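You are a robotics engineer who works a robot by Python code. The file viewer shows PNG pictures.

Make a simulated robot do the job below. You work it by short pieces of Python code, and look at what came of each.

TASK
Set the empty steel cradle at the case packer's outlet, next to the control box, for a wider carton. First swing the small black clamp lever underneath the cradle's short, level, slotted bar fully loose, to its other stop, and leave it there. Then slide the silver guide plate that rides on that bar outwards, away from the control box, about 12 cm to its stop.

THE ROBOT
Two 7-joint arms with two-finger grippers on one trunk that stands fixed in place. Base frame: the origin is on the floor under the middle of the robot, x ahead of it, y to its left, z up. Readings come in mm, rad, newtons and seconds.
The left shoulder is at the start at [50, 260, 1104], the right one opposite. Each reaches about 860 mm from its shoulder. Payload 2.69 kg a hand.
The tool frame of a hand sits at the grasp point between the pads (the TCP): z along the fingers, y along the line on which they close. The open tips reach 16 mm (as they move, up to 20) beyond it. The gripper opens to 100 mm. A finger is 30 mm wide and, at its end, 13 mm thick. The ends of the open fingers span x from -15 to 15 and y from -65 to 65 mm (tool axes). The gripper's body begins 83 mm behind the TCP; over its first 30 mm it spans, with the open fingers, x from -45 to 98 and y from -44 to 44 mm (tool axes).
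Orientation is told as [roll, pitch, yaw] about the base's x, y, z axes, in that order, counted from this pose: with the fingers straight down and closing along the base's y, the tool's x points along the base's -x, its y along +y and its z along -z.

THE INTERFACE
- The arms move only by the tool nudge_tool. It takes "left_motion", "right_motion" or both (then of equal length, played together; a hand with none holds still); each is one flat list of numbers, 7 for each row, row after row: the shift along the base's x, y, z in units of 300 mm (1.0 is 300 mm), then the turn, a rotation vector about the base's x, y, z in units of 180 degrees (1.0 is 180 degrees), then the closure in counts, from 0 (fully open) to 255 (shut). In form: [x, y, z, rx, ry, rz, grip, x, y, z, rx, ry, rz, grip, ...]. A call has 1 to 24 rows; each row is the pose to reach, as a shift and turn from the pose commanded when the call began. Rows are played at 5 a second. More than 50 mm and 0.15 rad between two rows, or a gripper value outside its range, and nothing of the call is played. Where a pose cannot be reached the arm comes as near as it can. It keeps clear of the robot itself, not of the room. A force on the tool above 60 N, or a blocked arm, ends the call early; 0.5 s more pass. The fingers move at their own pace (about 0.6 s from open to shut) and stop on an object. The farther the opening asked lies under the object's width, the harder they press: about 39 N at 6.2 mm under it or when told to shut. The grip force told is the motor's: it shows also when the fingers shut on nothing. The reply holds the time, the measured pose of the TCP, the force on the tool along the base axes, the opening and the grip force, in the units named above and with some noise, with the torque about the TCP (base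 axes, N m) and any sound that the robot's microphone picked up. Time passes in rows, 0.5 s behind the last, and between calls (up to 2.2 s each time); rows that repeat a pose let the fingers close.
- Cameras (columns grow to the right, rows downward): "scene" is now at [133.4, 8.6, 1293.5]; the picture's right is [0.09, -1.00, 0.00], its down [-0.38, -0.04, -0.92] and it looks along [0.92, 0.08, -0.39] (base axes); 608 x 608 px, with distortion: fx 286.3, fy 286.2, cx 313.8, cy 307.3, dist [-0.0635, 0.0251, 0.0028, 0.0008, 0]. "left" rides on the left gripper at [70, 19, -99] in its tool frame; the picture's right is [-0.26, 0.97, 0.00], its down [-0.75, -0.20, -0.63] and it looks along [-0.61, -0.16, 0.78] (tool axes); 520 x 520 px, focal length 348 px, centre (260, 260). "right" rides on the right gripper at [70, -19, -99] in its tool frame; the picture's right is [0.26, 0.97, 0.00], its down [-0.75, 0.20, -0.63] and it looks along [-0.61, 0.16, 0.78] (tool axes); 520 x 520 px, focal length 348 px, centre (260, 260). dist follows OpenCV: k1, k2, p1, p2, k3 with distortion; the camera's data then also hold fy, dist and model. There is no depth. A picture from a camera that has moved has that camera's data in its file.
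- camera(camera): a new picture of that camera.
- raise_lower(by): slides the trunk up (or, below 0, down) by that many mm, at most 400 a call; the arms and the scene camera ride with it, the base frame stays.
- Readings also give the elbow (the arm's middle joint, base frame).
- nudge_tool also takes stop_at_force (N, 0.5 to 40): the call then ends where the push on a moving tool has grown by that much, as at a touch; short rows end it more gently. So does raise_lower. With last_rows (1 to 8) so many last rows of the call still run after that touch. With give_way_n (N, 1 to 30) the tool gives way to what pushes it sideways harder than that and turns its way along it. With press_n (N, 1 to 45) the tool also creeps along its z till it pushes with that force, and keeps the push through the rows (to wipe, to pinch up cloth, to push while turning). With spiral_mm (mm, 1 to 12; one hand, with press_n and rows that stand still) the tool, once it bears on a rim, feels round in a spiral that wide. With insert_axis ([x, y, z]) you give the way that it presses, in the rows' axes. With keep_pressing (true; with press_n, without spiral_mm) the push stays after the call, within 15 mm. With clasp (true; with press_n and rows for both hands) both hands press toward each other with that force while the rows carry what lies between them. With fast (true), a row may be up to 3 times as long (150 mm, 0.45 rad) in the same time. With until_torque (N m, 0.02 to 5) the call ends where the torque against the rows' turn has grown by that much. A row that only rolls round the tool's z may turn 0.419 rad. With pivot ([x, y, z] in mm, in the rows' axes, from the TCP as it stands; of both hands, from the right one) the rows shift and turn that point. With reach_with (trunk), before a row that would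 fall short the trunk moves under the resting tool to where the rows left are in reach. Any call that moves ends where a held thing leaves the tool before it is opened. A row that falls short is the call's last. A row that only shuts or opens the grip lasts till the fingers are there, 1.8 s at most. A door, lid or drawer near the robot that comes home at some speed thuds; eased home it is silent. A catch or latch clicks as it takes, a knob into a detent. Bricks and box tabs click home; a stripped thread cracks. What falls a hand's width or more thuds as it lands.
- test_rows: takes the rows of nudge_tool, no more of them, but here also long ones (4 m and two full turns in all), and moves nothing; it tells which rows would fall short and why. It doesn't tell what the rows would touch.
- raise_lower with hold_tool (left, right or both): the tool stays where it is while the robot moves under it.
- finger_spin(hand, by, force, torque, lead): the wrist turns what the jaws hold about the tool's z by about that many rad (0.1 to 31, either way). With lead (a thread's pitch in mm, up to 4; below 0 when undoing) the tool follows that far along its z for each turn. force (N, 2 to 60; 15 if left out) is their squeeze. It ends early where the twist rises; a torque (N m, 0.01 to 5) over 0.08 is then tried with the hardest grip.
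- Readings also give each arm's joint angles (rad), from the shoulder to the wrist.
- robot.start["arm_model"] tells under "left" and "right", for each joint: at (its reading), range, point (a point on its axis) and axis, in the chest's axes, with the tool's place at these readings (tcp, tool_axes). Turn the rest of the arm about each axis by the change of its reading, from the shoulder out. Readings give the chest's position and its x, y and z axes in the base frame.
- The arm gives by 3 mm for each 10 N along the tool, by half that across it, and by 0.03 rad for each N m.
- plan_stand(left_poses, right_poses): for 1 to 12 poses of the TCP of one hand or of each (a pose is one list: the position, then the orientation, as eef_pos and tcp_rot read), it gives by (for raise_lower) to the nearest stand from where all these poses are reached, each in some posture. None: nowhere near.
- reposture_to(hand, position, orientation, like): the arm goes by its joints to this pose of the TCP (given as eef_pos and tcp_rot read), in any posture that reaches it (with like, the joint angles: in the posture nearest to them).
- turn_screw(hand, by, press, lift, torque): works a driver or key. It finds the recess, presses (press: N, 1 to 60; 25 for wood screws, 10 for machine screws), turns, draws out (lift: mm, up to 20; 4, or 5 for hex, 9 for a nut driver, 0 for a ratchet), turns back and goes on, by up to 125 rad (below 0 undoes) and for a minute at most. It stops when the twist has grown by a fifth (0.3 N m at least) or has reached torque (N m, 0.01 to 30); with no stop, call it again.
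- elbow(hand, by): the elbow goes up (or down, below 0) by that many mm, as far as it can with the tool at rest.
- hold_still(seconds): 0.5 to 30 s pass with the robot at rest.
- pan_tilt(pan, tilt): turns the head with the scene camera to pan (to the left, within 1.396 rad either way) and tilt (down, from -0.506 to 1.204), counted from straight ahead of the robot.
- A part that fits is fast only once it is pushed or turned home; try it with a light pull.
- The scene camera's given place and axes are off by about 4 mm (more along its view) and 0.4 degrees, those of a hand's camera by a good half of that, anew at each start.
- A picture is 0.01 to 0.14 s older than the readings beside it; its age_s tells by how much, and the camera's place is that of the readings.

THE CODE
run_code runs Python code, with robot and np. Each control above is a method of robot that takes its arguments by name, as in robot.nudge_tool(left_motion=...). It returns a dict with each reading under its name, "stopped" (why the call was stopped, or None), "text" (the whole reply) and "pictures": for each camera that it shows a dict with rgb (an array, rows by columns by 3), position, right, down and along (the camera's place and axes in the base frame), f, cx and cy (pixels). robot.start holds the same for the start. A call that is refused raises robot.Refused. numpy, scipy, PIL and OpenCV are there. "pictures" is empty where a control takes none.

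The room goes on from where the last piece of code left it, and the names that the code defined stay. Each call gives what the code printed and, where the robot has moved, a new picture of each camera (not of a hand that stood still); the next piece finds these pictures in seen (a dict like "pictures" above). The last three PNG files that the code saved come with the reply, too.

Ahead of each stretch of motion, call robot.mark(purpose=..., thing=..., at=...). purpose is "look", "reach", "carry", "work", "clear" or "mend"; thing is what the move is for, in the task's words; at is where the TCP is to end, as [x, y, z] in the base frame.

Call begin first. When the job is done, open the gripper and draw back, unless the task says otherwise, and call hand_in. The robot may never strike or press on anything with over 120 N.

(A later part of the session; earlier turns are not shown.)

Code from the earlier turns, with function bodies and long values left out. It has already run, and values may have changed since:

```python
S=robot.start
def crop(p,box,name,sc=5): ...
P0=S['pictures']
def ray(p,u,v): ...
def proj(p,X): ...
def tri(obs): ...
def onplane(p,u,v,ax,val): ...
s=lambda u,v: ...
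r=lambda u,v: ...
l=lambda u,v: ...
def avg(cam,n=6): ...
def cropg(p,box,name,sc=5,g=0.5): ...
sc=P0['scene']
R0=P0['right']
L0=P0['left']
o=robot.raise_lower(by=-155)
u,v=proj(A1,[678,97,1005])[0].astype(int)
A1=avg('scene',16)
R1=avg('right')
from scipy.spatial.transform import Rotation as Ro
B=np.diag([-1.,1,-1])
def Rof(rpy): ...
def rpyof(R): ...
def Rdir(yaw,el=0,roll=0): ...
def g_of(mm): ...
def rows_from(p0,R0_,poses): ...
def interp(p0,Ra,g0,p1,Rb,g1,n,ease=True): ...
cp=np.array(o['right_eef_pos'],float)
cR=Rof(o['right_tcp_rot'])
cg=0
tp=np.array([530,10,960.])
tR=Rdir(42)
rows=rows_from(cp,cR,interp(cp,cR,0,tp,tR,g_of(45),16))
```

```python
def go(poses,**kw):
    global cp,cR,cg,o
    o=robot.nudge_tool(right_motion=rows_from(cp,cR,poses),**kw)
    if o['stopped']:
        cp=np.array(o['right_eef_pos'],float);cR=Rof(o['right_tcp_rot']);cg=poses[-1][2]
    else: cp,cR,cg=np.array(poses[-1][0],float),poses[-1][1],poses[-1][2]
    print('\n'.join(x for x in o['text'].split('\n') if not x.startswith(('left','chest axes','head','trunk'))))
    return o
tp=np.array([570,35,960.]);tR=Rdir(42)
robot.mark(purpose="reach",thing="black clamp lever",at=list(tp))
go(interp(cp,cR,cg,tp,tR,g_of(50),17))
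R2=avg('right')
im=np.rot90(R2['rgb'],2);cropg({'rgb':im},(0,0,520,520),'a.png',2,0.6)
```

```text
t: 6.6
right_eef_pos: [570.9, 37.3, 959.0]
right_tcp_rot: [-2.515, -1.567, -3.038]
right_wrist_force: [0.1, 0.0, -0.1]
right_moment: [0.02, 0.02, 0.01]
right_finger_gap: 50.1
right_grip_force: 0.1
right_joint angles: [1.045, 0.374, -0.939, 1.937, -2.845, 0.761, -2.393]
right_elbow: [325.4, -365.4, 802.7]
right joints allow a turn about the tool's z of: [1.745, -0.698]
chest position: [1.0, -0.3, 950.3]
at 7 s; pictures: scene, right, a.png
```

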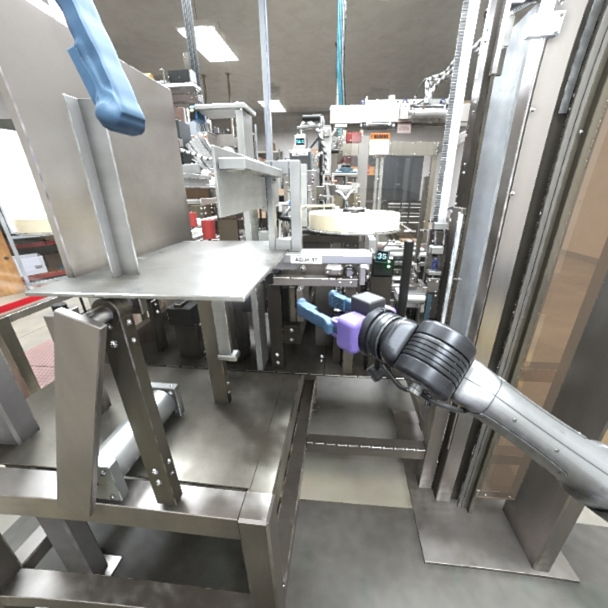

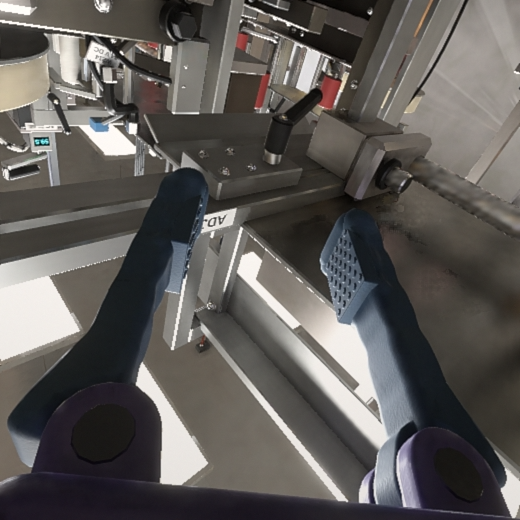

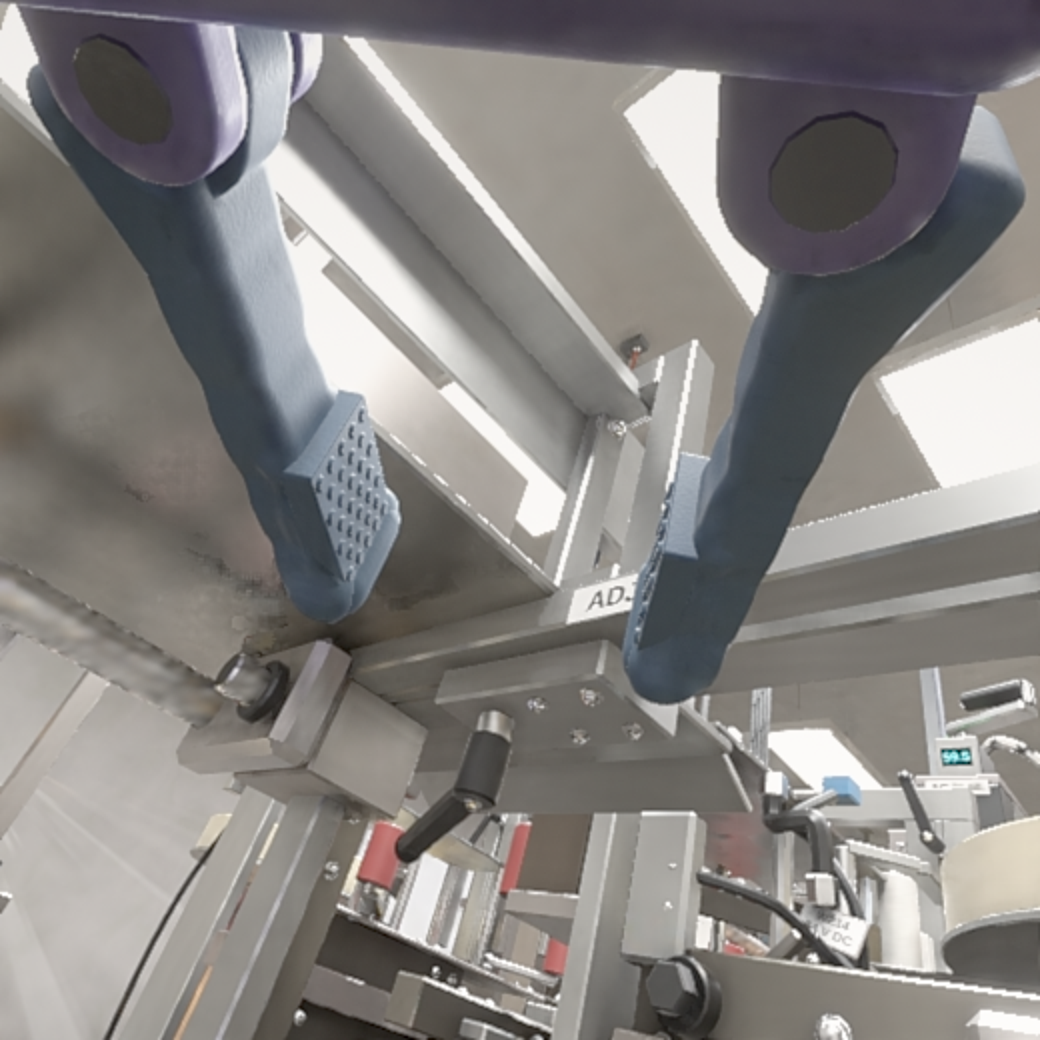

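```python
R2=avg('right',12)
cropg(R2,(240,70,350,180),'a.png',9,0.6)
cropg(R2,(160,60,440,260),'b.png',4,0.6)
A2=avg('scene',12)
print({a:b for a,b in R2.items() if a!='rgb'})
```

```text
{'position': array([510.2, -42.9, 889. ]), 'right': array([-0.6437,  0.7206, -0.2576]), 'down': array([-0.6031, -0.2704,  0.7504]), 'along': array([0.471 , 0.6384, 0.6087]), 'f': 347.8, 'cx': 260.0, 'cy': 260.0, 'age_s': 0.023}
at 7 s; pictures: a.png, b.png
```

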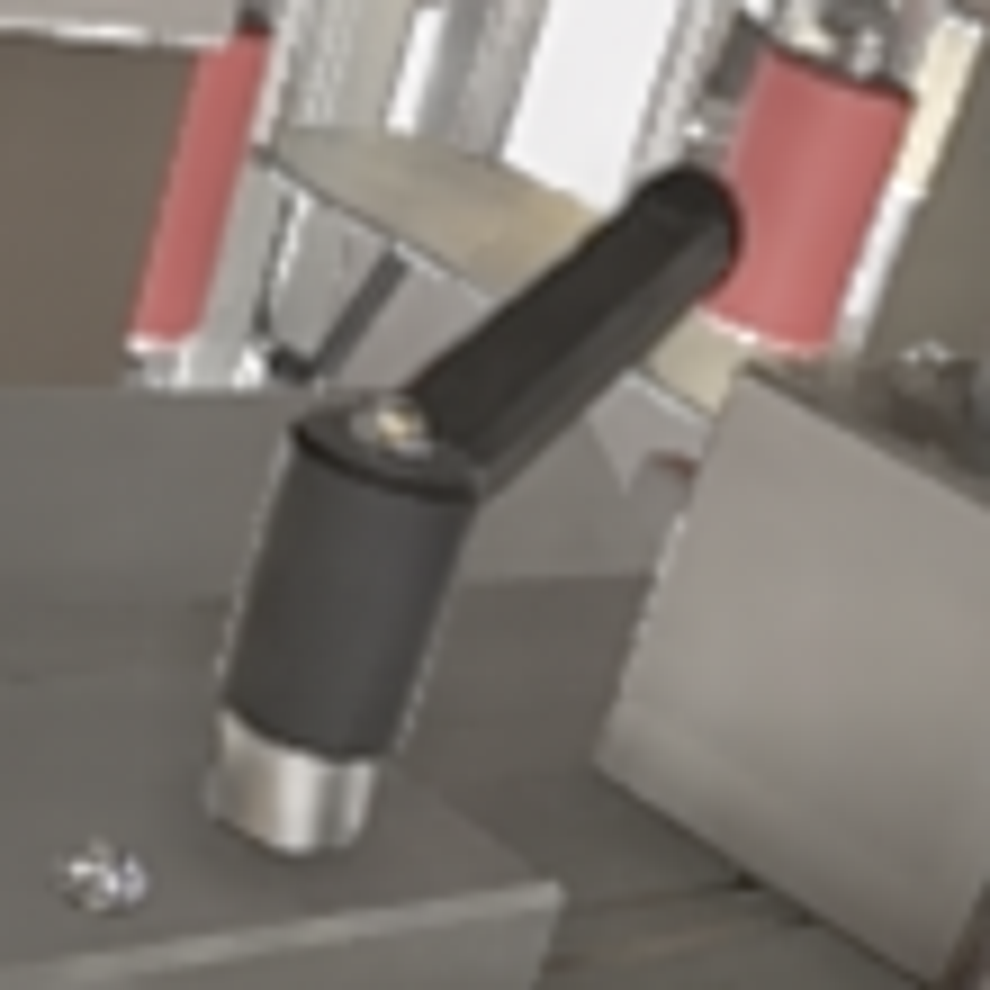

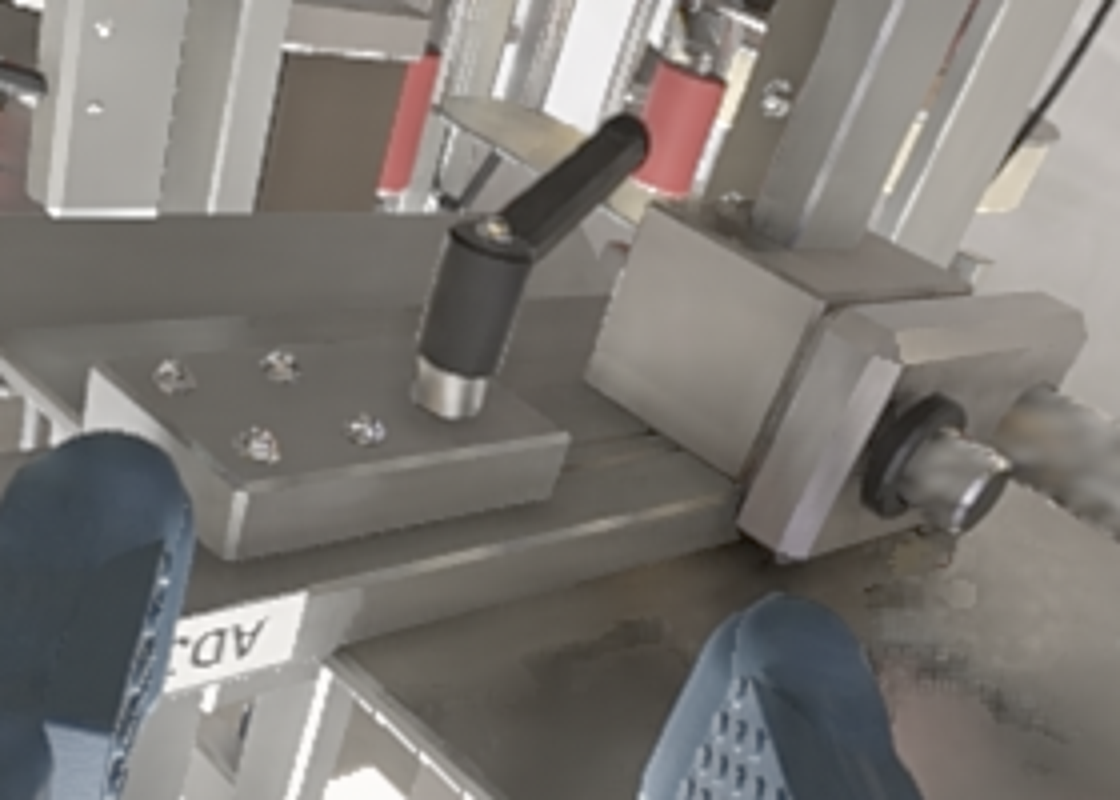

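```python
a=lambda u,v:(R2,240+u/9-.5,70+v/9-.5)
b=lambda u,v:(R2,160+u/4-.5,60+v/4-.5)
print('block corner',tri([b(238,490),(R1,260+335/8-.5,330+475/8-.5),(A1,240+800/14-.5,240+410/14-.5)]))
print('label corner bottom inner',tri([b(307,590),(R1,260+418/8-.5,330+525/8-.5),(A1,240+712/14-.5,240+325/14-.5)]))
for z in (997,1000):
  print(z)
  for n,uv in dict(c_no=b(238,490),c_ni=b(570,432),c_fo=b(92,366),hubtop=a(288,808)).items(): print(n,onplane(*uv,2,z))
for x in (675,678,681):
    print(x,'hub bottom',onplane(*a(390,435),0,x),'hubtop',onplane(*a(288,808),0,x),'black top',onplane(*a(305,715),0,x))
for z in (945,950,955,960,965): print('tip',onplane(*a(690,215),2,z))
for n,uv in dict(blk_top_near=b(738,480),blk_top_far=b(585,380),slot=b(650,432),baredge=b(500,548)).items(): print(n,onplane(*uv,2,1013))
```

```text
block corner (array([662.7,  92.4, 995. ]), [2.0, 0.5, 2.1])
label corner bottom inner (array([ 651.9,  102.4, 1009.3]), [1.9, 0.5, 2.2])
997
c_no [666.7  98.  997. ]
c_ni [668.4 184.9 997. ]
c_fo [711.6  98.1 997. ]
hubtop [686.3 166.  997. ]
1000
c_no [ 671.   101.9 1000. ]
c_ni [ 672.8  191.2 1000. ]
c_fo [ 717.2  102.  1000. ]
hubtop [ 691.2  171.8 1000. ]
675 hub bottom [675.  151.4 958.6] hubtop [675.  152.6 990.1] black top [675.  151.2 981.7]
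678 hub bottom [678.  155.  959.8] hubtop [678.  156.1 991.9] black top [678.  154.8 983.3]
681 hub bottom [681.  158.5 961.1] hubtop [681.  159.7 993.7] black top [681.  158.3 985. ]
tip [687.1 195.6 945. ]
tip [702.9 216.9 950. ]
tip [718.7 238.2 955. ]
tip [734.5 259.5 960. ]
tip [750.3 280.8 965. ]
blk_top_near [ 661.6  248.1 1013. ]
blk_top_far [ 713.5  248.3 1013. ]
slot [ 686.6  243.5 1013. ]
baredge [ 656.7  159.  1013. ]
at 7 s; pictures: none, as the robot has not moved
```

```python
c=lambda u,v:(A1,160+u/4-.5,220+v/4-.5)
q=lambda u,v:(R2,519.5-u/2,519.5-v/2)
print('ball',tri([c(571,190),r(452,485),q(832,1028)]),tri([c(571,190),r(452,485)]))
print('crossbar bolt',tri([c(764,250),r(163,513)]))
print('post bolt',tri([c(470,540),s(348,870),r(581,110),(R1,299,322)]))
print('grey plate bottom',tri([c(402,600),(P0['scene'],264,407),(R1,317,308)]))
print('leg bolt',tri([c(277,686),(P0['scene'],236,441)]))
print('deck corner',tri([(A1,461,380),(sc,452,419)]))
print('foot thing', ray(*c(305,535)))
cropg(R2,(0,0,260,200),'a.png',4,0.6)
cropg(R2,(300,0,520,240),'b.png',4,0.6)
cropg(A2,(140,270,340,430),'c.png',5,0.6)
```

```text
ball (array([875.2, 110.5, 943.3]), [2.6, 0.8, 2.2]) (array([872.9, 109. , 945.1]), [1.4, 1.4])
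crossbar bolt (array([1043.6,  -15. ,  859. ]), [15.3, 15.3])
post bolt (array([874.1, 192.3, 670.1]), [3.3, 2.0, 3.6, 1.4])
grey plate bottom (array([872.4, 247.4, 610.8]), [1.2, 1.7, 1.2])
leg bolt (array([633.7, 248.8, 716.5]), [0.4, 0.4])
deck corner (array([ 881.3, -375.8,  602.4]), [1.2, 1.2])
foot thing (array([ 133.4,    8.6, 1138.9]), array([ 0.7929231 ,  0.33546615, -0.50866042]))
at 7 s; pictures: a.png, b.png, c.png
```

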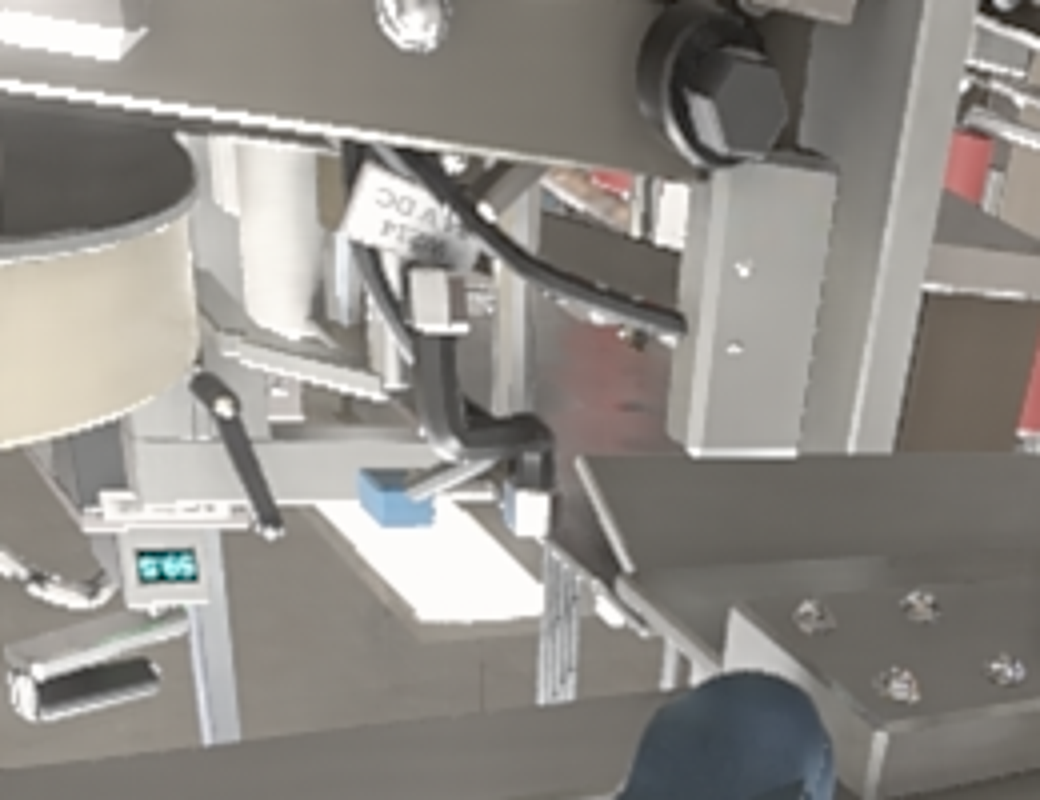

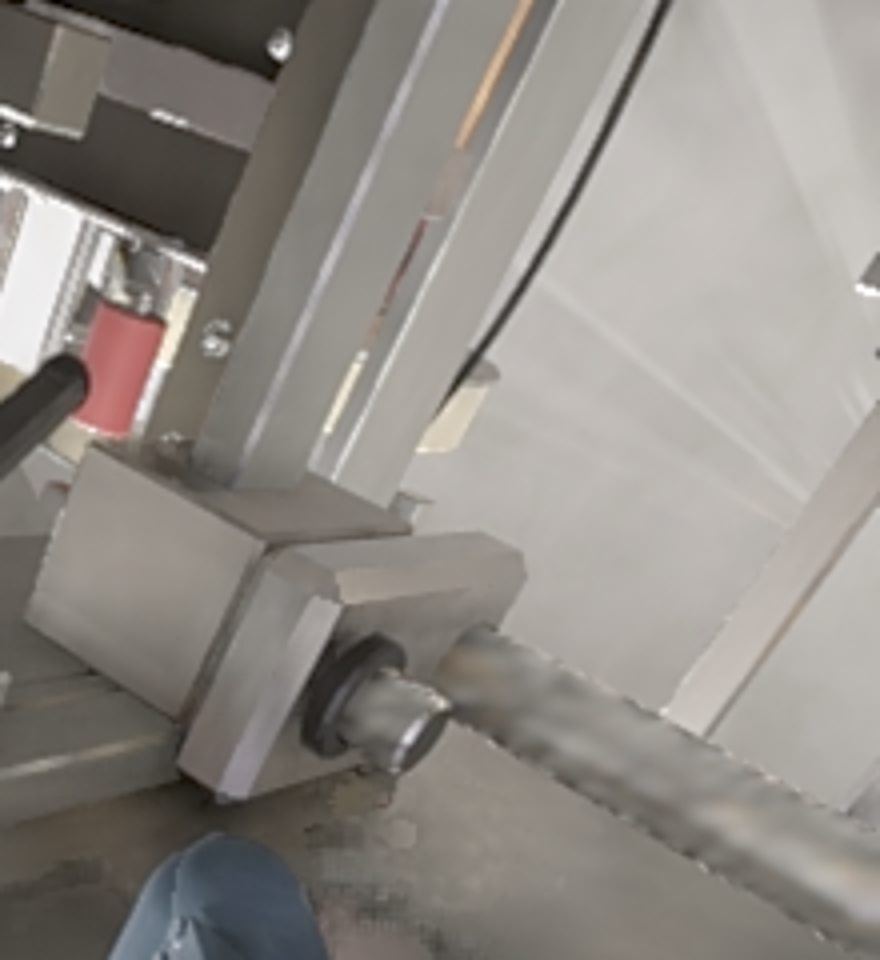

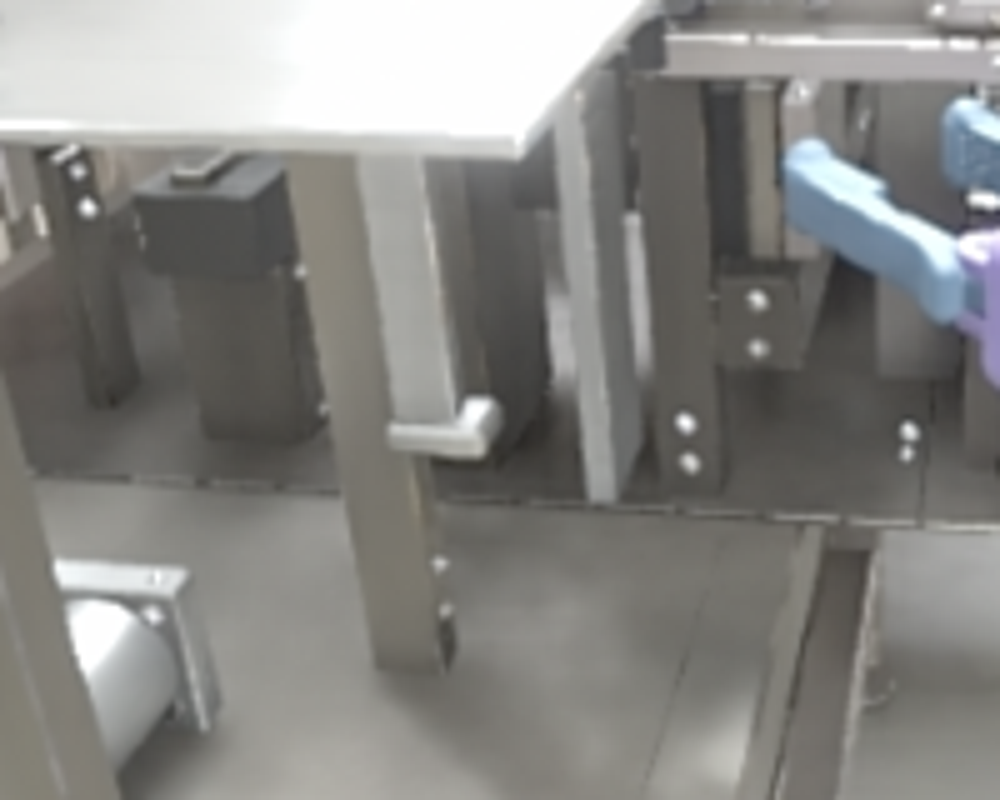

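```python
tp=np.array([640,143,910.]);tR=Rdir(47,28,15)
ps=interp(cp,cR,cg,tp,tR,g_of(32),10)
print(robot.test_rows(right_motion=rows_from(cp,cR,ps+[(np.array([690,195,948.]),Rdir(47,28,30),g_of(32)),(np.array([722,156,948.]),Rdir(20,28,-30),g_of(32))]))['text'])
robot.mark(purpose="reach",thing="black clamp lever",at=list(tp))
go(ps)
R3=avg('right',10)
cropg(R3,(0,0,520,520),'a.png',2,0.6)
print(proj(R3,[[679,156,960],[693,204,947]]))
```

```text
right hand would fall short: row 12 (row 12: joint 2, 5, 7 at its end (1 is at the shoulder); short by 33.0 mm and 0.89 rad; another posture of the arm reaches the last pose; with reach_with the robot looks for a place from which the rows are in reach)
t: 9.1
right_eef_pos: [639.0, 143.9, 908.3]
right_tcp_rot: [2.686, -1.022, -1.8]
right_wrist_force: [-0.2, -0.4, 1.4]
right_moment: [-0.01, 0.01, -0.01]
right_finger_gap: 32.6
right_grip_force: 0.1
right_joint angles: [0.787, -0.134, -0.742, 1.222, -2.843, -0.173, -2.719]
right_elbow: [292.3, -205.4, 728.9]
right joints allow a turn about the tool's z of: [6.283, -0.175]
chest position: [0.9, -0.3, 950.2]
[[223.04043703 222.79275059]
 [265.5982389  138.84363335]]
at 9 s; pictures: scene, right, a.png
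```

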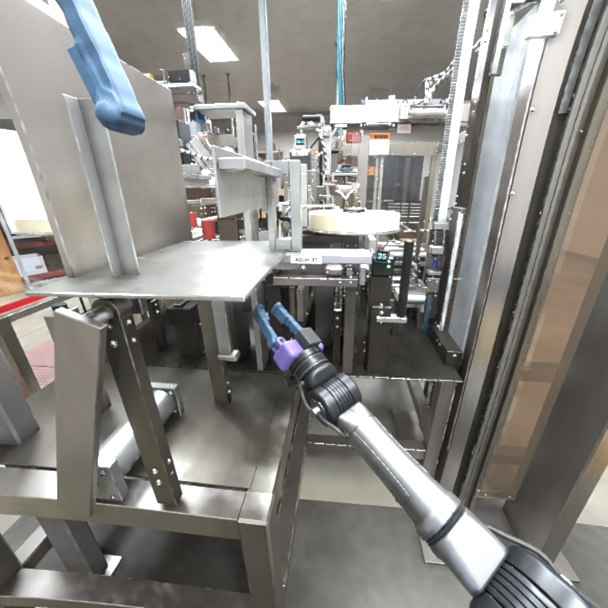

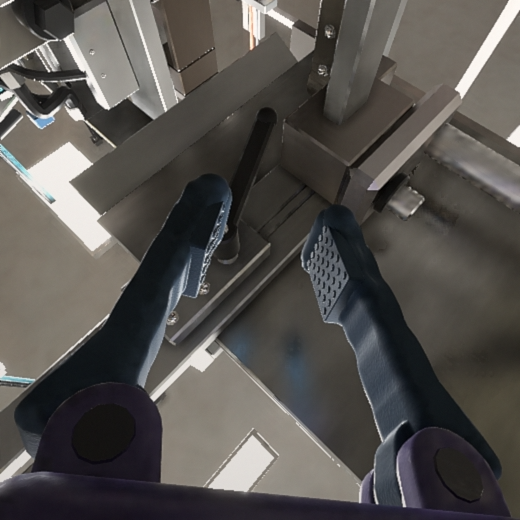

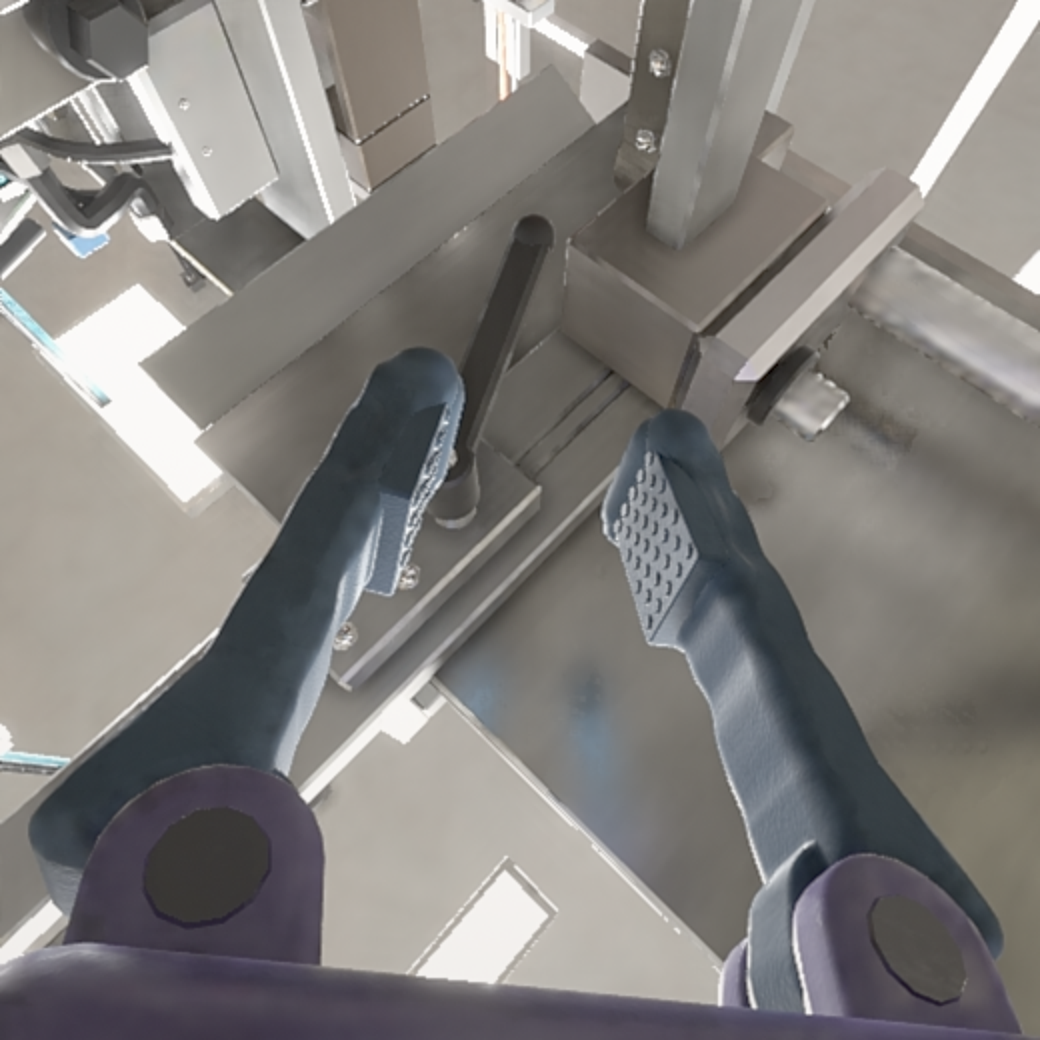

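```python
t=lambda u,v:(R3,u/2-.5,v/2-.5)
print('tip',tri([t(533,234),a(688,218)]))
print('hub bottom',tri([t(450,459),a(393,428)]))
print('hub top',tri([t(454,510),a(288,808)]))
print('block ni',tri([t(541,487),b(570,432)]))
print('block no',tri([t(337,680),b(238,490)]))
print('screw',tri([t(408,576),b(365,430)]),tri([t(344,636),b(258,444)]))
print('support far low',tri([t(570,240),b(650,205)]))
print('support near low',tri([t(697,333),b(825,305)]))
print('plate corner',tri([t(745,378),b(895,362)]))
print('bolt end',tri([t(832,415),b(985,500)]))
print('flange low corner',tri([t(138,365),(R2,578/4-.5,458/4-.5)]))
print('table far corner',tri([t(195,440),(R2,620/4-.5,578/4-.5)]))
cropg(R3,(170,90,330,290),'a.png',5,0.5)
```

```text
tip (array([705.7, 219.2, 950.9]), [0.7, 0.7])
hub bottom (array([675.7, 153.2, 958.6]), [0.6, 0.6])
hub top (array([675.5, 152.2, 990. ]), [0.7, 0.7])
block ni (array([662.9, 176.7, 993.1]), [0.2, 0.2])
block no (array([664.2,  94.7, 994.7]), [0.8, 0.8])
screw (array([671.5, 128.5, 991.9]), [0.3, 0.3]) (array([671.5, 104. , 991.7]), [0.4, 0.4])
support far low (array([705.3, 236. , 965.1]), [0.6, 0.6])
support near low (array([654.3, 235.2, 965.7]), [0.9, 0.9])
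plate corner (array([634.7, 234.7, 968.8]), [1.5, 1.5])
bolt end (array([611.1, 258.8, 991.3]), [0.6, 0.6])
flange low corner (array([ 808.1,  119.1, 1009.2]), [0.4, 0.4])
table far corner (array([ 779.3,  115. , 1024.2]), [0.3, 0.3])
at 9 s; pictures: a.png
```

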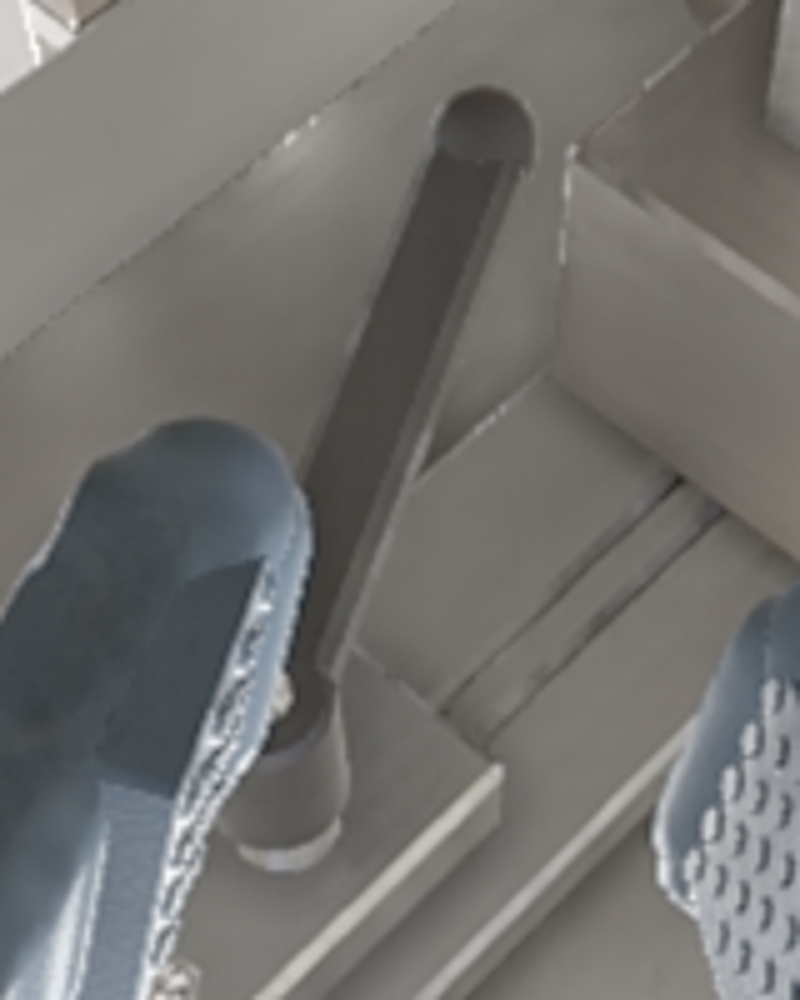

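```python
H=np.array([675.6,152.7]);TH0=65.6
AM=S['arm_model']['right']
def fk(qq,chest=np.array([0.9,-0.3,950.2])):
    T=np.eye(4);pts=[]
    for i in range(7):
        p=np.array(AM['point'][i]);ax=np.array(AM['axis'][i]);ax=ax/np.linalg.norm(ax)
        pts.append((T@np.r_[p,1])[:3]+chest)
        Rm=Ro.from_rotvec(ax*(qq[i]-AM['at'][i])).as_matrix();M=np.eye(4);M[:3,:3]=Rm;M[:3,3]=p-Rm@p;T=T@M
    return (T@np.r_[AM['tcp'],1])[:3]+chest,T[:3,:3]@np.array(AM['tool_axes']).T,pts
from scipy.optimize import least_squares
lo,hi=np.array(AM['range']).T
def ik(p,R,q0,chest=np.array([0.9,-0.3,950.2])):
    q0=np.clip(q0,lo+.021,hi-.021)
    def f(qq):
        P,Q,_=fk(qq,chest);return np.r_[P-p,200*Ro.from_matrix(Q@R.T).as_rotvec(),1.0*(qq-q0)]
    x=least_squares(f,q0,bounds=(lo+.02,hi-.02));return x.x,np.linalg.norm(x.fun[:6])
print(fk(o['right_joint angles'])[0],o['right_eef_pos'])
U=lambda d:np.array([np.cos(np.radians(d)),np.sin(np.radians(d))])
GAP=36
def pose_cw(th):
    az=np.interp(th,[-115,-25,40,66],[28,28,40,43])
    el=np.interp(th,[-115,-25,20,66],[45,38,30,30])
    z=np.interp(th,[-25,20],[952,947])
    rho=np.interp(th,[-10,40,66],[52,42,38])
    phi=th-az
    d=4.5+max(0,32*np.sin(np.radians(phi)))+ (13*max(0,-np.cos(np.radians(phi))))
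    c_=H+rho*U(th)+d*U(th+90)
    p=c_+20*U(az)-GAP/2*U(az+90)
    return np.r_[p,z],Rdir(az,el,0),g_of(GAP)
pA=np.r_[H+57*U(TH0)-2*U(43+90),947];RA=Rdir(43,30,0)
qq=np.array(o['right_joint angles'])
qq,e=ik(pA,RA,qq);print(pA,qq.round(2),round(e,1))
for th in range(66,-120,-15):
    p,R,g=pose_cw(th);qq,e=ik(p,R,qq);print(th,p.round(),qq.round(2),round(e,1),fk(qq)[2][3].round())
ps=[(pA,RA,g_of(GAP))]+[pose_cw(th) for th in range(66,-120,-10)]
print(robot.test_rows(right_motion=rows_from(cp,cR,ps))['text'])
```

```text
[639.53809481 143.38925113 909.5231914 ] [639.0, 143.9, 908.3]
[700.51094922 203.14626126 947.        ] [ 1.09 -0.38 -0.68  0.63 -2.84 -0.4  -2.98] 5.0
66 [702. 195. 947.] [ 1.08 -0.37 -0.68  0.64 -2.84 -0.4  -2.98] 3.1 [ 326. -128.  822.]
51 [720. 190. 947.] [ 1.14 -0.38 -0.69  0.54 -2.81 -0.44 -2.98] 5.1 [ 332. -126.  839.]
36 [734. 180. 947.] [ 1.18 -0.38 -0.69  0.46 -2.78 -0.47 -2.98] 7.7 [ 336. -126.  851.]
21 [744. 171. 947.] [ 1.18 -0.38 -0.63  0.45 -2.84 -0.46 -2.98] 11.9 [ 336. -126.  851.]
6 [750. 158. 949.] [ 1.21 -0.38 -0.62  0.39 -2.84 -0.53 -2.98] 17.5 [ 339. -127.  858.]
-9 [754. 144. 950.] [ 1.23 -0.38 -0.6   0.33 -2.84 -0.62 -2.98] 22.6 [ 341. -127.  864.]
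-24 [751. 129. 952.] [ 1.24 -0.38 -0.59  0.27 -2.84 -0.71 -2.98] 28.5 [ 342. -127.  868.]
-39 [745. 117. 952.] [ 1.24 -0.38 -0.58  0.23 -2.84 -0.78 -2.98] 27.6 [ 342. -127.  869.]
-54 [736. 107. 952.] [ 1.24 -0.38 -0.58  0.21 -2.84 -0.85 -2.98] 29.0 [ 342. -127.  868.]
-69 [726. 100. 952.] [ 1.23 -0.38 -0.58  0.2  -2.84 -0.91 -2.98] 32.3 [ 342. -127.  866.]
-84 [716.  95. 952.] [ 1.23 -0.38 -0.58  0.19 -2.84 -0.96 -2.98] 36.0 [ 341. -127.  864.]
-99 [706.  93. 952.] [ 1.21 -0.38 -0.58  0.2  -2.84 -1.01 -2.98] 40.4 [ 340. -127.  860.]
-114 [694.  93. 952.] [ 1.19 -0.38 -0.59  0.22 -2.84 -1.04 -2.98] 45.3 [ 338. -127.  854.]
right hand would fall short: row 5, 6, 7, 8, 9, 10, 11, 12, 13, 14, 15, 16, 17, 18, 19, 20 (row 5: joint 2, 7 at its end (1 is at the shoulder); short by 12.0 mm and 0.035 rad; another posture of the arm reaches the last pose; with reach_with the robot looks for a place from which the rows are in reach)
at 9 s; pictures: scene
```

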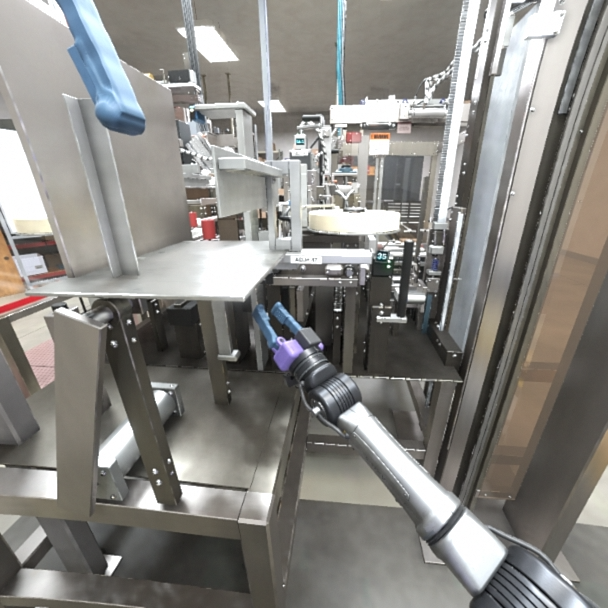

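```python
q3=np.array(o['right_joint angles'])
for P in ([700,195,942],[734,180,942],[750,130,945],[715,95,945],[640,185,945],[625,130,945]):
    print(P)
    for az in (25,35,45):
        s_=''
        for el in (20,30,40):
            for roll in (15,30,45):
                qq,e=ik(np.array(P,float),Rdir(az,el,roll),q3)
                s_+=f' {e:4.1f}'
            s_+=' |'
        print('  az',az,s_)
```

```text
[700, 195, 942]
  az 25  46.9 43.1 35.3 | 44.6 32.6  0.1 | 46.1 24.3 11.7 |
  az 35  15.8 13.5  9.9 | 14.3  2.5  0.0 | 17.0  6.0  6.0 |
  az 45   0.0  0.0  0.0 |  0.0  0.0  0.0 |  5.4  5.4  5.4 |
[734, 180, 942]
  az 25  38.2 32.2  0.1 | 37.2 16.0  3.2 | 41.1 23.9 21.9 |
  az 35   7.1  2.4  0.0 |  6.4  0.2  0.2 | 18.9 18.2 18.2 |
  az 45   0.0  0.0  0.0 |  0.4  0.4  0.4 | 19.6 19.6 19.6 |
[750, 130, 945]
  az 25  24.1 16.0 11.7 | 17.4  4.5  0.0 | 18.6  7.0  7.0 |
  az 35   0.0  0.0  0.0 |  0.0  0.0  0.0 |  6.3  6.3  6.3 |
  az 45   0.0  0.0  0.0 |  0.0  0.0  0.0 | 10.8 10.8 10.8 |
[715, 95, 945]
  az 25  27.2 11.4 11.4 | 22.3  0.1  0.0 | 16.0  0.0  0.0 |
  az 35   0.0  0.0  0.0 |  0.0  0.0  0.0 |  0.0  0.0  0.0 |
  az 45   0.0  0.0  0.0 |  0.0  0.0  0.0 |  0.0  0.0  0.0 |
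[640, 185, 945]
  az 25  58.4 48.8 48.8 | 53.7 38.3 29.6 | 48.2 29.6 12.6 |
  az 35  25.1 19.3 19.3 | 20.6  9.9  4.0 | 15.4  0.6  0.0 |
  az 45   0.0  0.0  0.0 |  0.0  0.0  0.0 |  0.0  0.0  0.0 |
[625, 130, 945]
  az 25  52.1 34.3 33.8 | 48.3 22.6 18.1 | 44.1 11.8  0.3 |
  az 35  18.8  5.3  5.3 | 15.1  0.0  0.0 | 11.0  0.0  0.0 |
  az 45   0.0  0.0  0.0 |  0.0  0.0  0.0 |  0.0  0.0  0.0 |
at 9 s; pictures: none, as the robot has not moved
```

```python
def handle_pts(th):
    rr=np.linspace(8,73,27);return np.c_[H[0]+rr*U(th)[0],H[1]+rr*U(th)[1],963.5-12.5*rr/73],rr
def sd_finger(X,p,R,gap,side):
    L=(X-p)@R
    cr=9.
    dx=np.abs(L[:,0])-(14-cr);dz=L[:,2]-(18-cr)
    d2=np.hypot(np.maximum(dx,0),np.maximum(dz,0))+np.minimum(np.maximum(dx,dz),0)-cr
    th_=14+np.clip(-L[:,2],0,80)*0.25
    dy=np.abs(side*L[:,1]-(gap/2+th_/2))-th_/2
    return np.hypot(np.maximum(d2,0),np.maximum(dy,0))+np.minimum(np.maximum(d2,dy),0)
hubpts=np.array([[H[0]+8*U(d)[0],H[1]+8*U(d)[1],z] for d in range(0,360,30) for z in (957,965,975)])
sup=np.array([[x,y,z] for x in range(635,710,5) for y in (235,245) for z in (965,975)],float)
def clr(p,R,gap,th):
    X,rr=handle_pts(th);out={}
    for n,sd in (('L',1),('R',-1)):
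        d=sd_finger(X,p,R,gap,sd)-5;i=d.argmin();out[n]=(round(d[i],1),round(rr[i]))
    out['hub']=round(min(sd_finger(hubpts,p,R,gap,sd).min() for sd in (1,-1)),1)
    out['sup']=round(min(sd_finger(sup,p,R,gap,sd).min() for sd in (1,-1)),1)
    return out
RA=Rdir(46,29,15);GAP=33
pA=np.r_[H+52*U(TH0)-2*U(136),946]
def bez(p0,p1,p2,n):
    out=[]
    for i in range(1,n+1):
        t=i/n;t=0.5*t+0.5*(3*t*t-2*t**3);out.append((1-t)**2*np.array(p0)+2*t*(1-t)*np.array(p1)+t*t*np.array(p2))
    return out
path=bez(cp,[680,183,920],pA,8)
Rs=[x[1] for x in interp(cp,cR,0,pA,RA,0,8)]
for p,R in zip(path,Rs): print(p.round(),clr(p,R,GAP,TH0))
if all(min(c_['L'][0],c_['R'][0],c_['hub'],c_['sup'])>1.5 for c_ in [clr(p,R,GAP,TH0) for p,R in zip(path,Rs)]):
    robot.mark(purpose="reach",thing="black clamp lever",at=list(pA))
    go([(p,R,cg) for p,R in zip(path,Rs)])
    R4=avg('right');cropg(R4,(130,100,410,380),'a.png',3.5,0.5)
    print(proj(R4,[[705.7,219.2,951],[675.7,153.2,958.6]]))
```

```text
[647. 150. 912.] {'L': (np.float64(42.7), 8), 'R': (np.float64(36.8), 8), 'hub': np.float64(32.3), 'sup': np.float64(67.9)}
[655. 158. 915.] {'L': (np.float64(35.8), 10), 'R': (np.float64(30.1), 8), 'hub': np.float64(29.2), 'sup': np.float64(58.9)}
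[665. 168. 919.] {'L': (np.float64(28.0), 23), 'R': (np.float64(24.3), 16), 'hub': np.float64(24.9), 'sup': np.float64(48.6)}
[675. 177. 924.] {'L': (np.float64(19.9), 36), 'R': (np.float64(18.9), 28), 'hub': np.float64(24.2), 'sup': np.float64(38.1)}
[683. 185. 930.] {'L': (np.float64(12.5), 46), 'R': (np.float64(15.1), 36), 'hub': np.float64(24.5), 'sup': np.float64(28.1)}
[690. 191. 936.] {'L': (np.float64(7.7), 56), 'R': (np.float64(13.8), 40), 'hub': np.float64(23.6), 'sup': np.float64(19.5)}
[695. 196. 942.] {'L': (np.float64(5.5), 66), 'R': (np.float64(13.5), 38), 'hub': np.float64(22.1), 'sup': np.float64(12.8)}
[699. 199. 946.] {'L': (np.float64(4.3), 73), 'R': (np.float64(13.0), 36), 'hub': np.float64(20.5), 'sup': np.float64(8.0)}
t: 11.0
right_eef_pos: [696.6, 199.5, 944.9]
right_tcp_rot: [2.717, -1.004, -1.841]
right_wrist_force: [-0.7, 0.5, 0.3]
right_moment: [-0.03, 0.0, 0.0]
right_finger_gap: 32.6
right_grip_force: 0.0
right_joint angles: [1.133, -0.314, -0.878, 0.658, -2.562, -0.415, -2.789]
right_elbow: [335.0, -144.1, 828.1]
right joints allow a turn about the tool's z of: [5.934, -0.349]
chest position: [0.9, -0.2, 950.1]
[[282.25176653 202.92950034]
 [214.20980988 391.20442806]]
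at 11 s; pictures: scene, right, a.png
```

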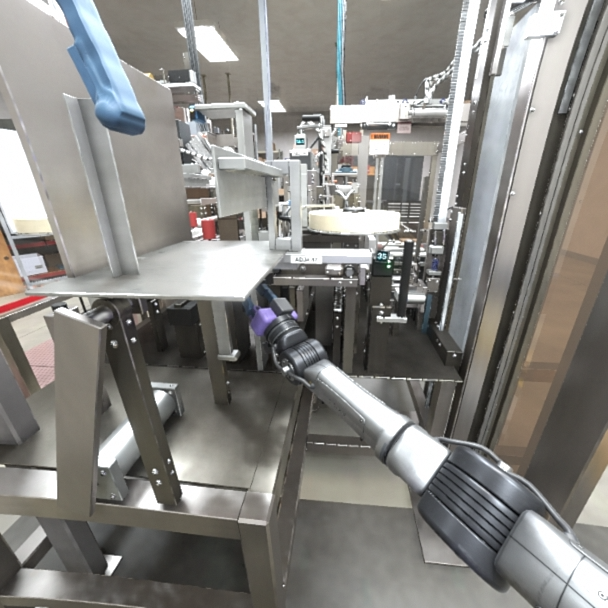

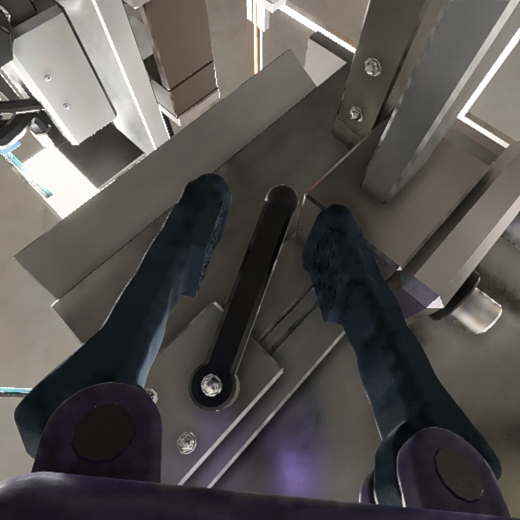

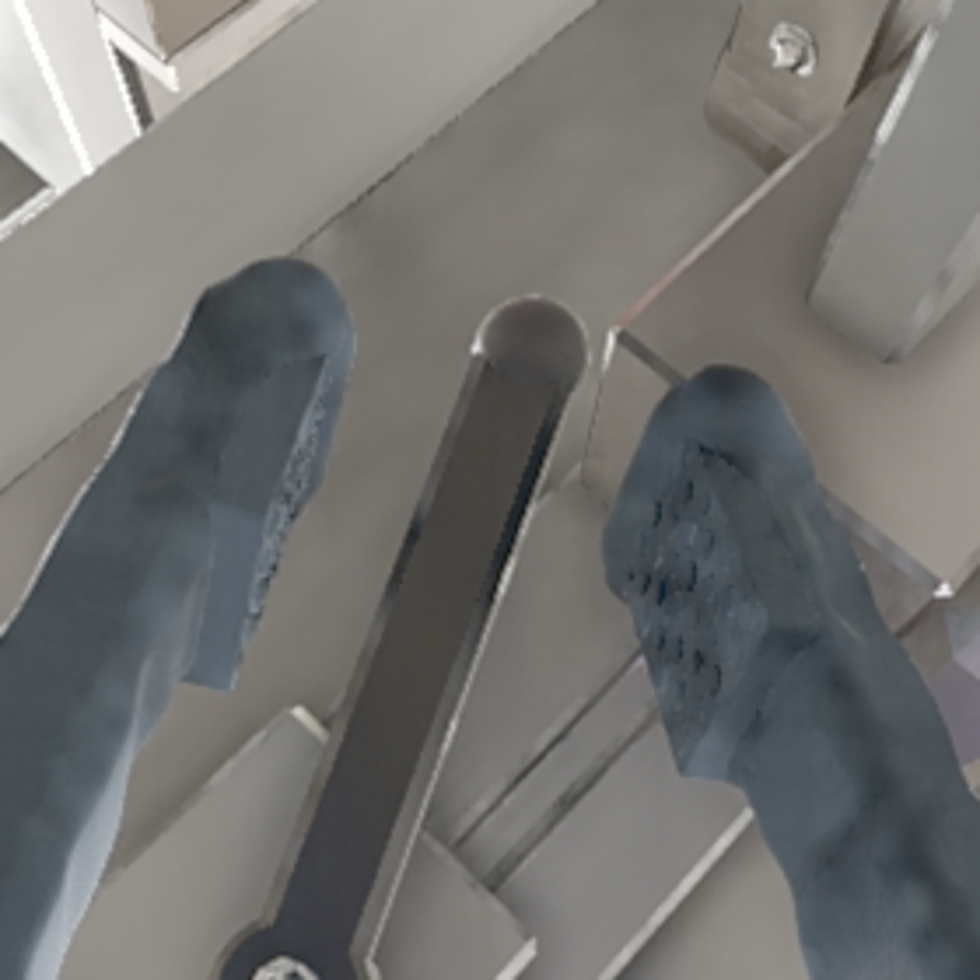

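```python
from scipy.optimize import brentq
print('hub',tri([t(450,459),a(393,428),(R4,211,384)]),'tip',tri([t(533,234),a(688,218),(R4,281.5,199.5)]))
def arc_pose(th,sgn=1):
    R=Rdir(np.interp(th,[-60,40],[38,46]),np.interp(th,[-60,0],[35,29]),np.interp(th,[-60,40],[15,15]))
    z=np.interp(th,[-60,-10,30,60],[950,946,943,945])
    rho=np.interp(th,[-30,20,50,66],[54,60,60,56])
    off=(R@np.array([-8,sgn*(GAP/2+6),3]))[:2]
    def P(al): return np.r_[H+rho*U(th+sgn*al)-off,z]
    X,rr=handle_pts(th)
    al=brentq(lambda al:(sd_finger(X,P(al),R,GAP,sgn)-5).min(),3,70)
    return P(al),R,cg
qq=np.array(o['right_joint angles'])
ths=list(np.arange(65,-125,-8.))
for th in ths:
    p,R,g=arc_pose(th);qq,e=ik(p,R,qq);print(th,p.round(),{k:(tuple(map(float,v)) if isinstance(v,tuple) else float(v)) for k,v in clr(p,R,GAP,th).items()},qq.round(2),round(e,1))
print(robot.test_rows(right_motion=rows_from(cp,cR,[arc_pose(th) for th in ths]))['text'])
```

```text
hub (array([677.1, 154. , 959.4]), [1.4, 0.5, 1.2]) tip (array([706.5, 220.1, 951.3]), [0.8, 0.9, 0.5])
65.0 [703. 197. 945.] {'L': (0.0, 73.0), 'R': (17.6, 36.0), 'hub': 22.6, 'sup': 9.9} [ 1.15 -0.32 -0.88  0.63 -2.56 -0.43 -2.77] 0.0
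57.0 [715. 196. 945.] {'L': (0.0, 73.0), 'R': (22.4, 43.0), 'hub': 20.1, 'sup': 11.3} [ 1.2  -0.34 -0.92  0.51 -2.57 -0.49 -2.7 ] 0.0
49.0 [722. 194. 944.] {'L': (-0.0, 46.0), 'R': (20.1, 73.0), 'hub': 20.4, 'sup': 13.7} [ 1.25 -0.37 -0.94  0.4  -2.58 -0.54 -2.64] 0.0
41.0 [728. 190. 944.] {'L': (-0.0, 46.0), 'R': (16.9, 73.0), 'hub': 19.8, 'sup': 19.3} [ 1.29 -0.38 -1.05  0.33 -2.47 -0.58 -2.62] 0.0
33.0 [733. 186. 943.] {'L': (-0.0, 48.0), 'R': (14.3, 73.0), 'hub': 18.8, 'sup': 25.9} [ 1.34 -0.38 -1.3   0.28 -2.18 -0.63 -2.64] 0.4
25.0 [738. 181. 943.] {'L': (0.0, 48.0), 'R': (11.8, 73.0), 'hub': 17.1, 'sup': 32.4} [ 1.37 -0.38 -1.46  0.25 -2.01 -0.65 -2.65] 0.7
17.0 [741. 175. 944.] {'L': (0.0, 46.0), 'R': (9.0, 73.0), 'hub': 14.7, 'sup': 38.3} [ 1.37 -0.38 -1.49  0.24 -1.97 -0.66 -2.64] 0.2
9.0 [743. 170. 945.] {'L': (-0.0, 46.0), 'R': (6.2, 73.0), 'hub': 12.6, 'sup': 43.8} [ 1.37 -0.35 -1.47  0.29 -1.96 -0.65 -2.69] 0.0
1.0 [745. 164. 945.] {'L': (-0.0, 46.0), 'R': (3.8, 73.0), 'hub': 11.1, 'sup': 49.1} [ 1.36 -0.32 -1.44  0.35 -1.94 -0.63 -2.74] 0.0
-7.0 [746. 158. 946.] {'L': (-0.0, 46.0), 'R': (2.2, 73.0), 'hub': 11.0, 'sup': 54.4} [ 1.36 -0.3  -1.43  0.37 -1.93 -0.64 -2.77] 0.0
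-15.0 [747. 152. 946.] {'L': (0.0, 46.0), 'R': (1.3, 73.0), 'hub': 11.8, 'sup': 59.4} [ 1.35 -0.28 -1.42  0.4  -1.92 -0.65 -2.8 ] 0.0
-23.0 [746. 146. 947.] {'L': (-0.0, 46.0), 'R': (1.3, 73.0), 'hub': 13.3, 'sup': 64.5} [ 1.34 -0.26 -1.4   0.43 -1.91 -0.66 -2.84] 0.0
-31.0 [746. 140. 948.] {'L': (0.0, 48.0), 'R': (2.8, 73.0), 'hub': 16.2, 'sup': 69.7} [ 1.33 -0.24 -1.38  0.47 -1.9  -0.66 -2.88] 0.0
-39.0 [745. 133. 948.] {'L': (0.0, 30.0), 'R': (5.7, 73.0), 'hub': 19.5, 'sup': 74.9} [ 1.32 -0.22 -1.37  0.5  -1.89 -0.67 -2.91] 0.0
-47.0 [745. 129. 949.] {'L': (0.0, 30.0), 'R': (9.1, 73.0), 'hub': 21.9, 'sup': 78.6} [ 1.31 -0.21 -1.35  0.52 -1.89 -0.68 -2.93] 0.0
-55.0 [743. 124. 950.] {'L': (0.0, 33.0), 'R': (13.2, 73.0), 'hub': 24.4, 'sup': 82.3} [ 1.3  -0.19 -1.34  0.54 -1.88 -0.69 -2.96] 0.0
-63.0 [742. 120. 950.] {'L': (-0.0, 36.0), 'R': (18.0, 73.0), 'hub': 27.0, 'sup': 86.2} [ 1.27 -0.18 -1.25  0.58 -1.96 -0.67 -2.98] 0.0
-71.0 [739. 115. 950.] {'L': (0.0, 38.0), 'R': (23.5, 73.0), 'hub': 29.6, 'sup': 90.2} [ 1.21 -0.17 -1.13  0.64 -2.1  -0.62 -2.98] 0.0
-79.0 [736. 110. 950.] {'L': (-0.0, 43.0), 'R': (29.4, 73.0), 'hub': 31.9, 'sup': 94.2} [ 1.17 -0.15 -1.03  0.69 -2.2  -0.57 -2.98] 0.0
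-87.0 [732. 104. 950.] {'L': (0.0, 48.0), 'R': (35.5, 73.0), 'hub': 33.8, 'sup': 98.5} [ 1.12 -0.14 -0.95  0.76 -2.28 -0.53 -2.98] 0.0
-95.0 [727.  99. 950.] {'L': (-0.0, 53.0), 'R': (41.6, 73.0), 'hub': 35.0, 'sup': 102.8} [ 1.08 -0.13 -0.88  0.82 -2.35 -0.49 -2.98] 0.0
-103.0 [719.  94. 950.] {'L': (-0.0, 60.0), 'R': (47.3, 73.0), 'hub': 33.9, 'sup': 107.1} [ 1.03 -0.12 -0.82  0.89 -2.42 -0.44 -2.98] 0.0
-111.0 [711.  90. 950.] {'L': (-0.0, 68.0), 'R': (52.2, 73.0), 'hub': 30.7, 'sup': 111.1} [ 0.98 -0.11 -0.77  0.97 -2.48 -0.4  -2.98] 0.0
-119.0 [700.  87. 950.] {'L': (0.0, 73.0), 'R': (55.7, 73.0), 'hub': 27.0, 'sup': 113.8} [ 0.93 -0.11 -0.72  1.04 -2.54 -0.35 -2.98] 0.0
every row is in reach
at 11 s; pictures: scene
```

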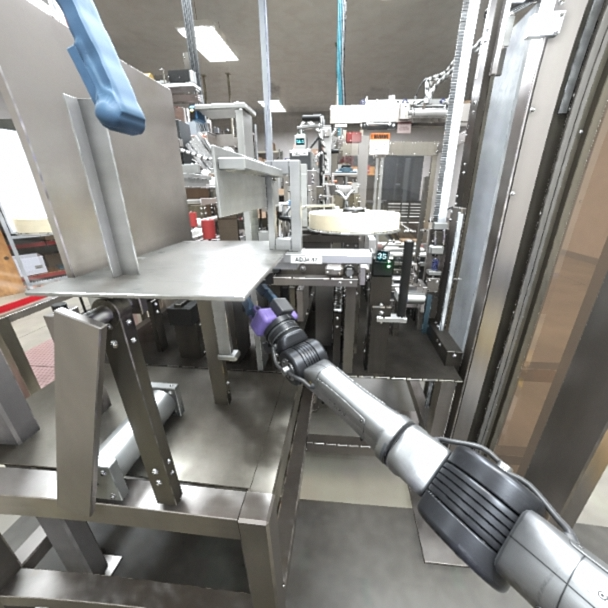

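```python
H=np.array([676.3,153.3])
ps=[arc_pose(th) for th in np.arange(67,30,-2.5)]
robot.mark(purpose="work",thing="black clamp lever",at=list(ps[-1][0]))
go(ps,stop_at_force=10)
R5=avg('right');cropg(R5,(0,0,520,520),'a.png',2,0.5)
```

```text
t: 12.5
right_eef_pos: [707.6, 199.9, 945.0]
right_tcp_rot: [2.713, -1.01, -1.838]
right_wrist_force: [-2.5, 1.3, 0.2]
right_moment: [-0.01, -0.03, 0.06]
right_finger_gap: 31.3
right_grip_force: 0.9
right_joint angles: [1.183, -0.326, -0.935, 0.574, -2.505, -0.459, -2.766]
right_elbow: [338.6, -137.8, 842.5]
right joints allow a turn about the tool's z of: [5.934, -0.349]
chest position: [0.7, -0.2, 949.8]
stopped in row 5 (right hand): the force on the tool changed by as much as was asked; the commanded pose now lies on the row's line, as far along as the tool got
at 13 s; pictures: scene, right, a.png
```

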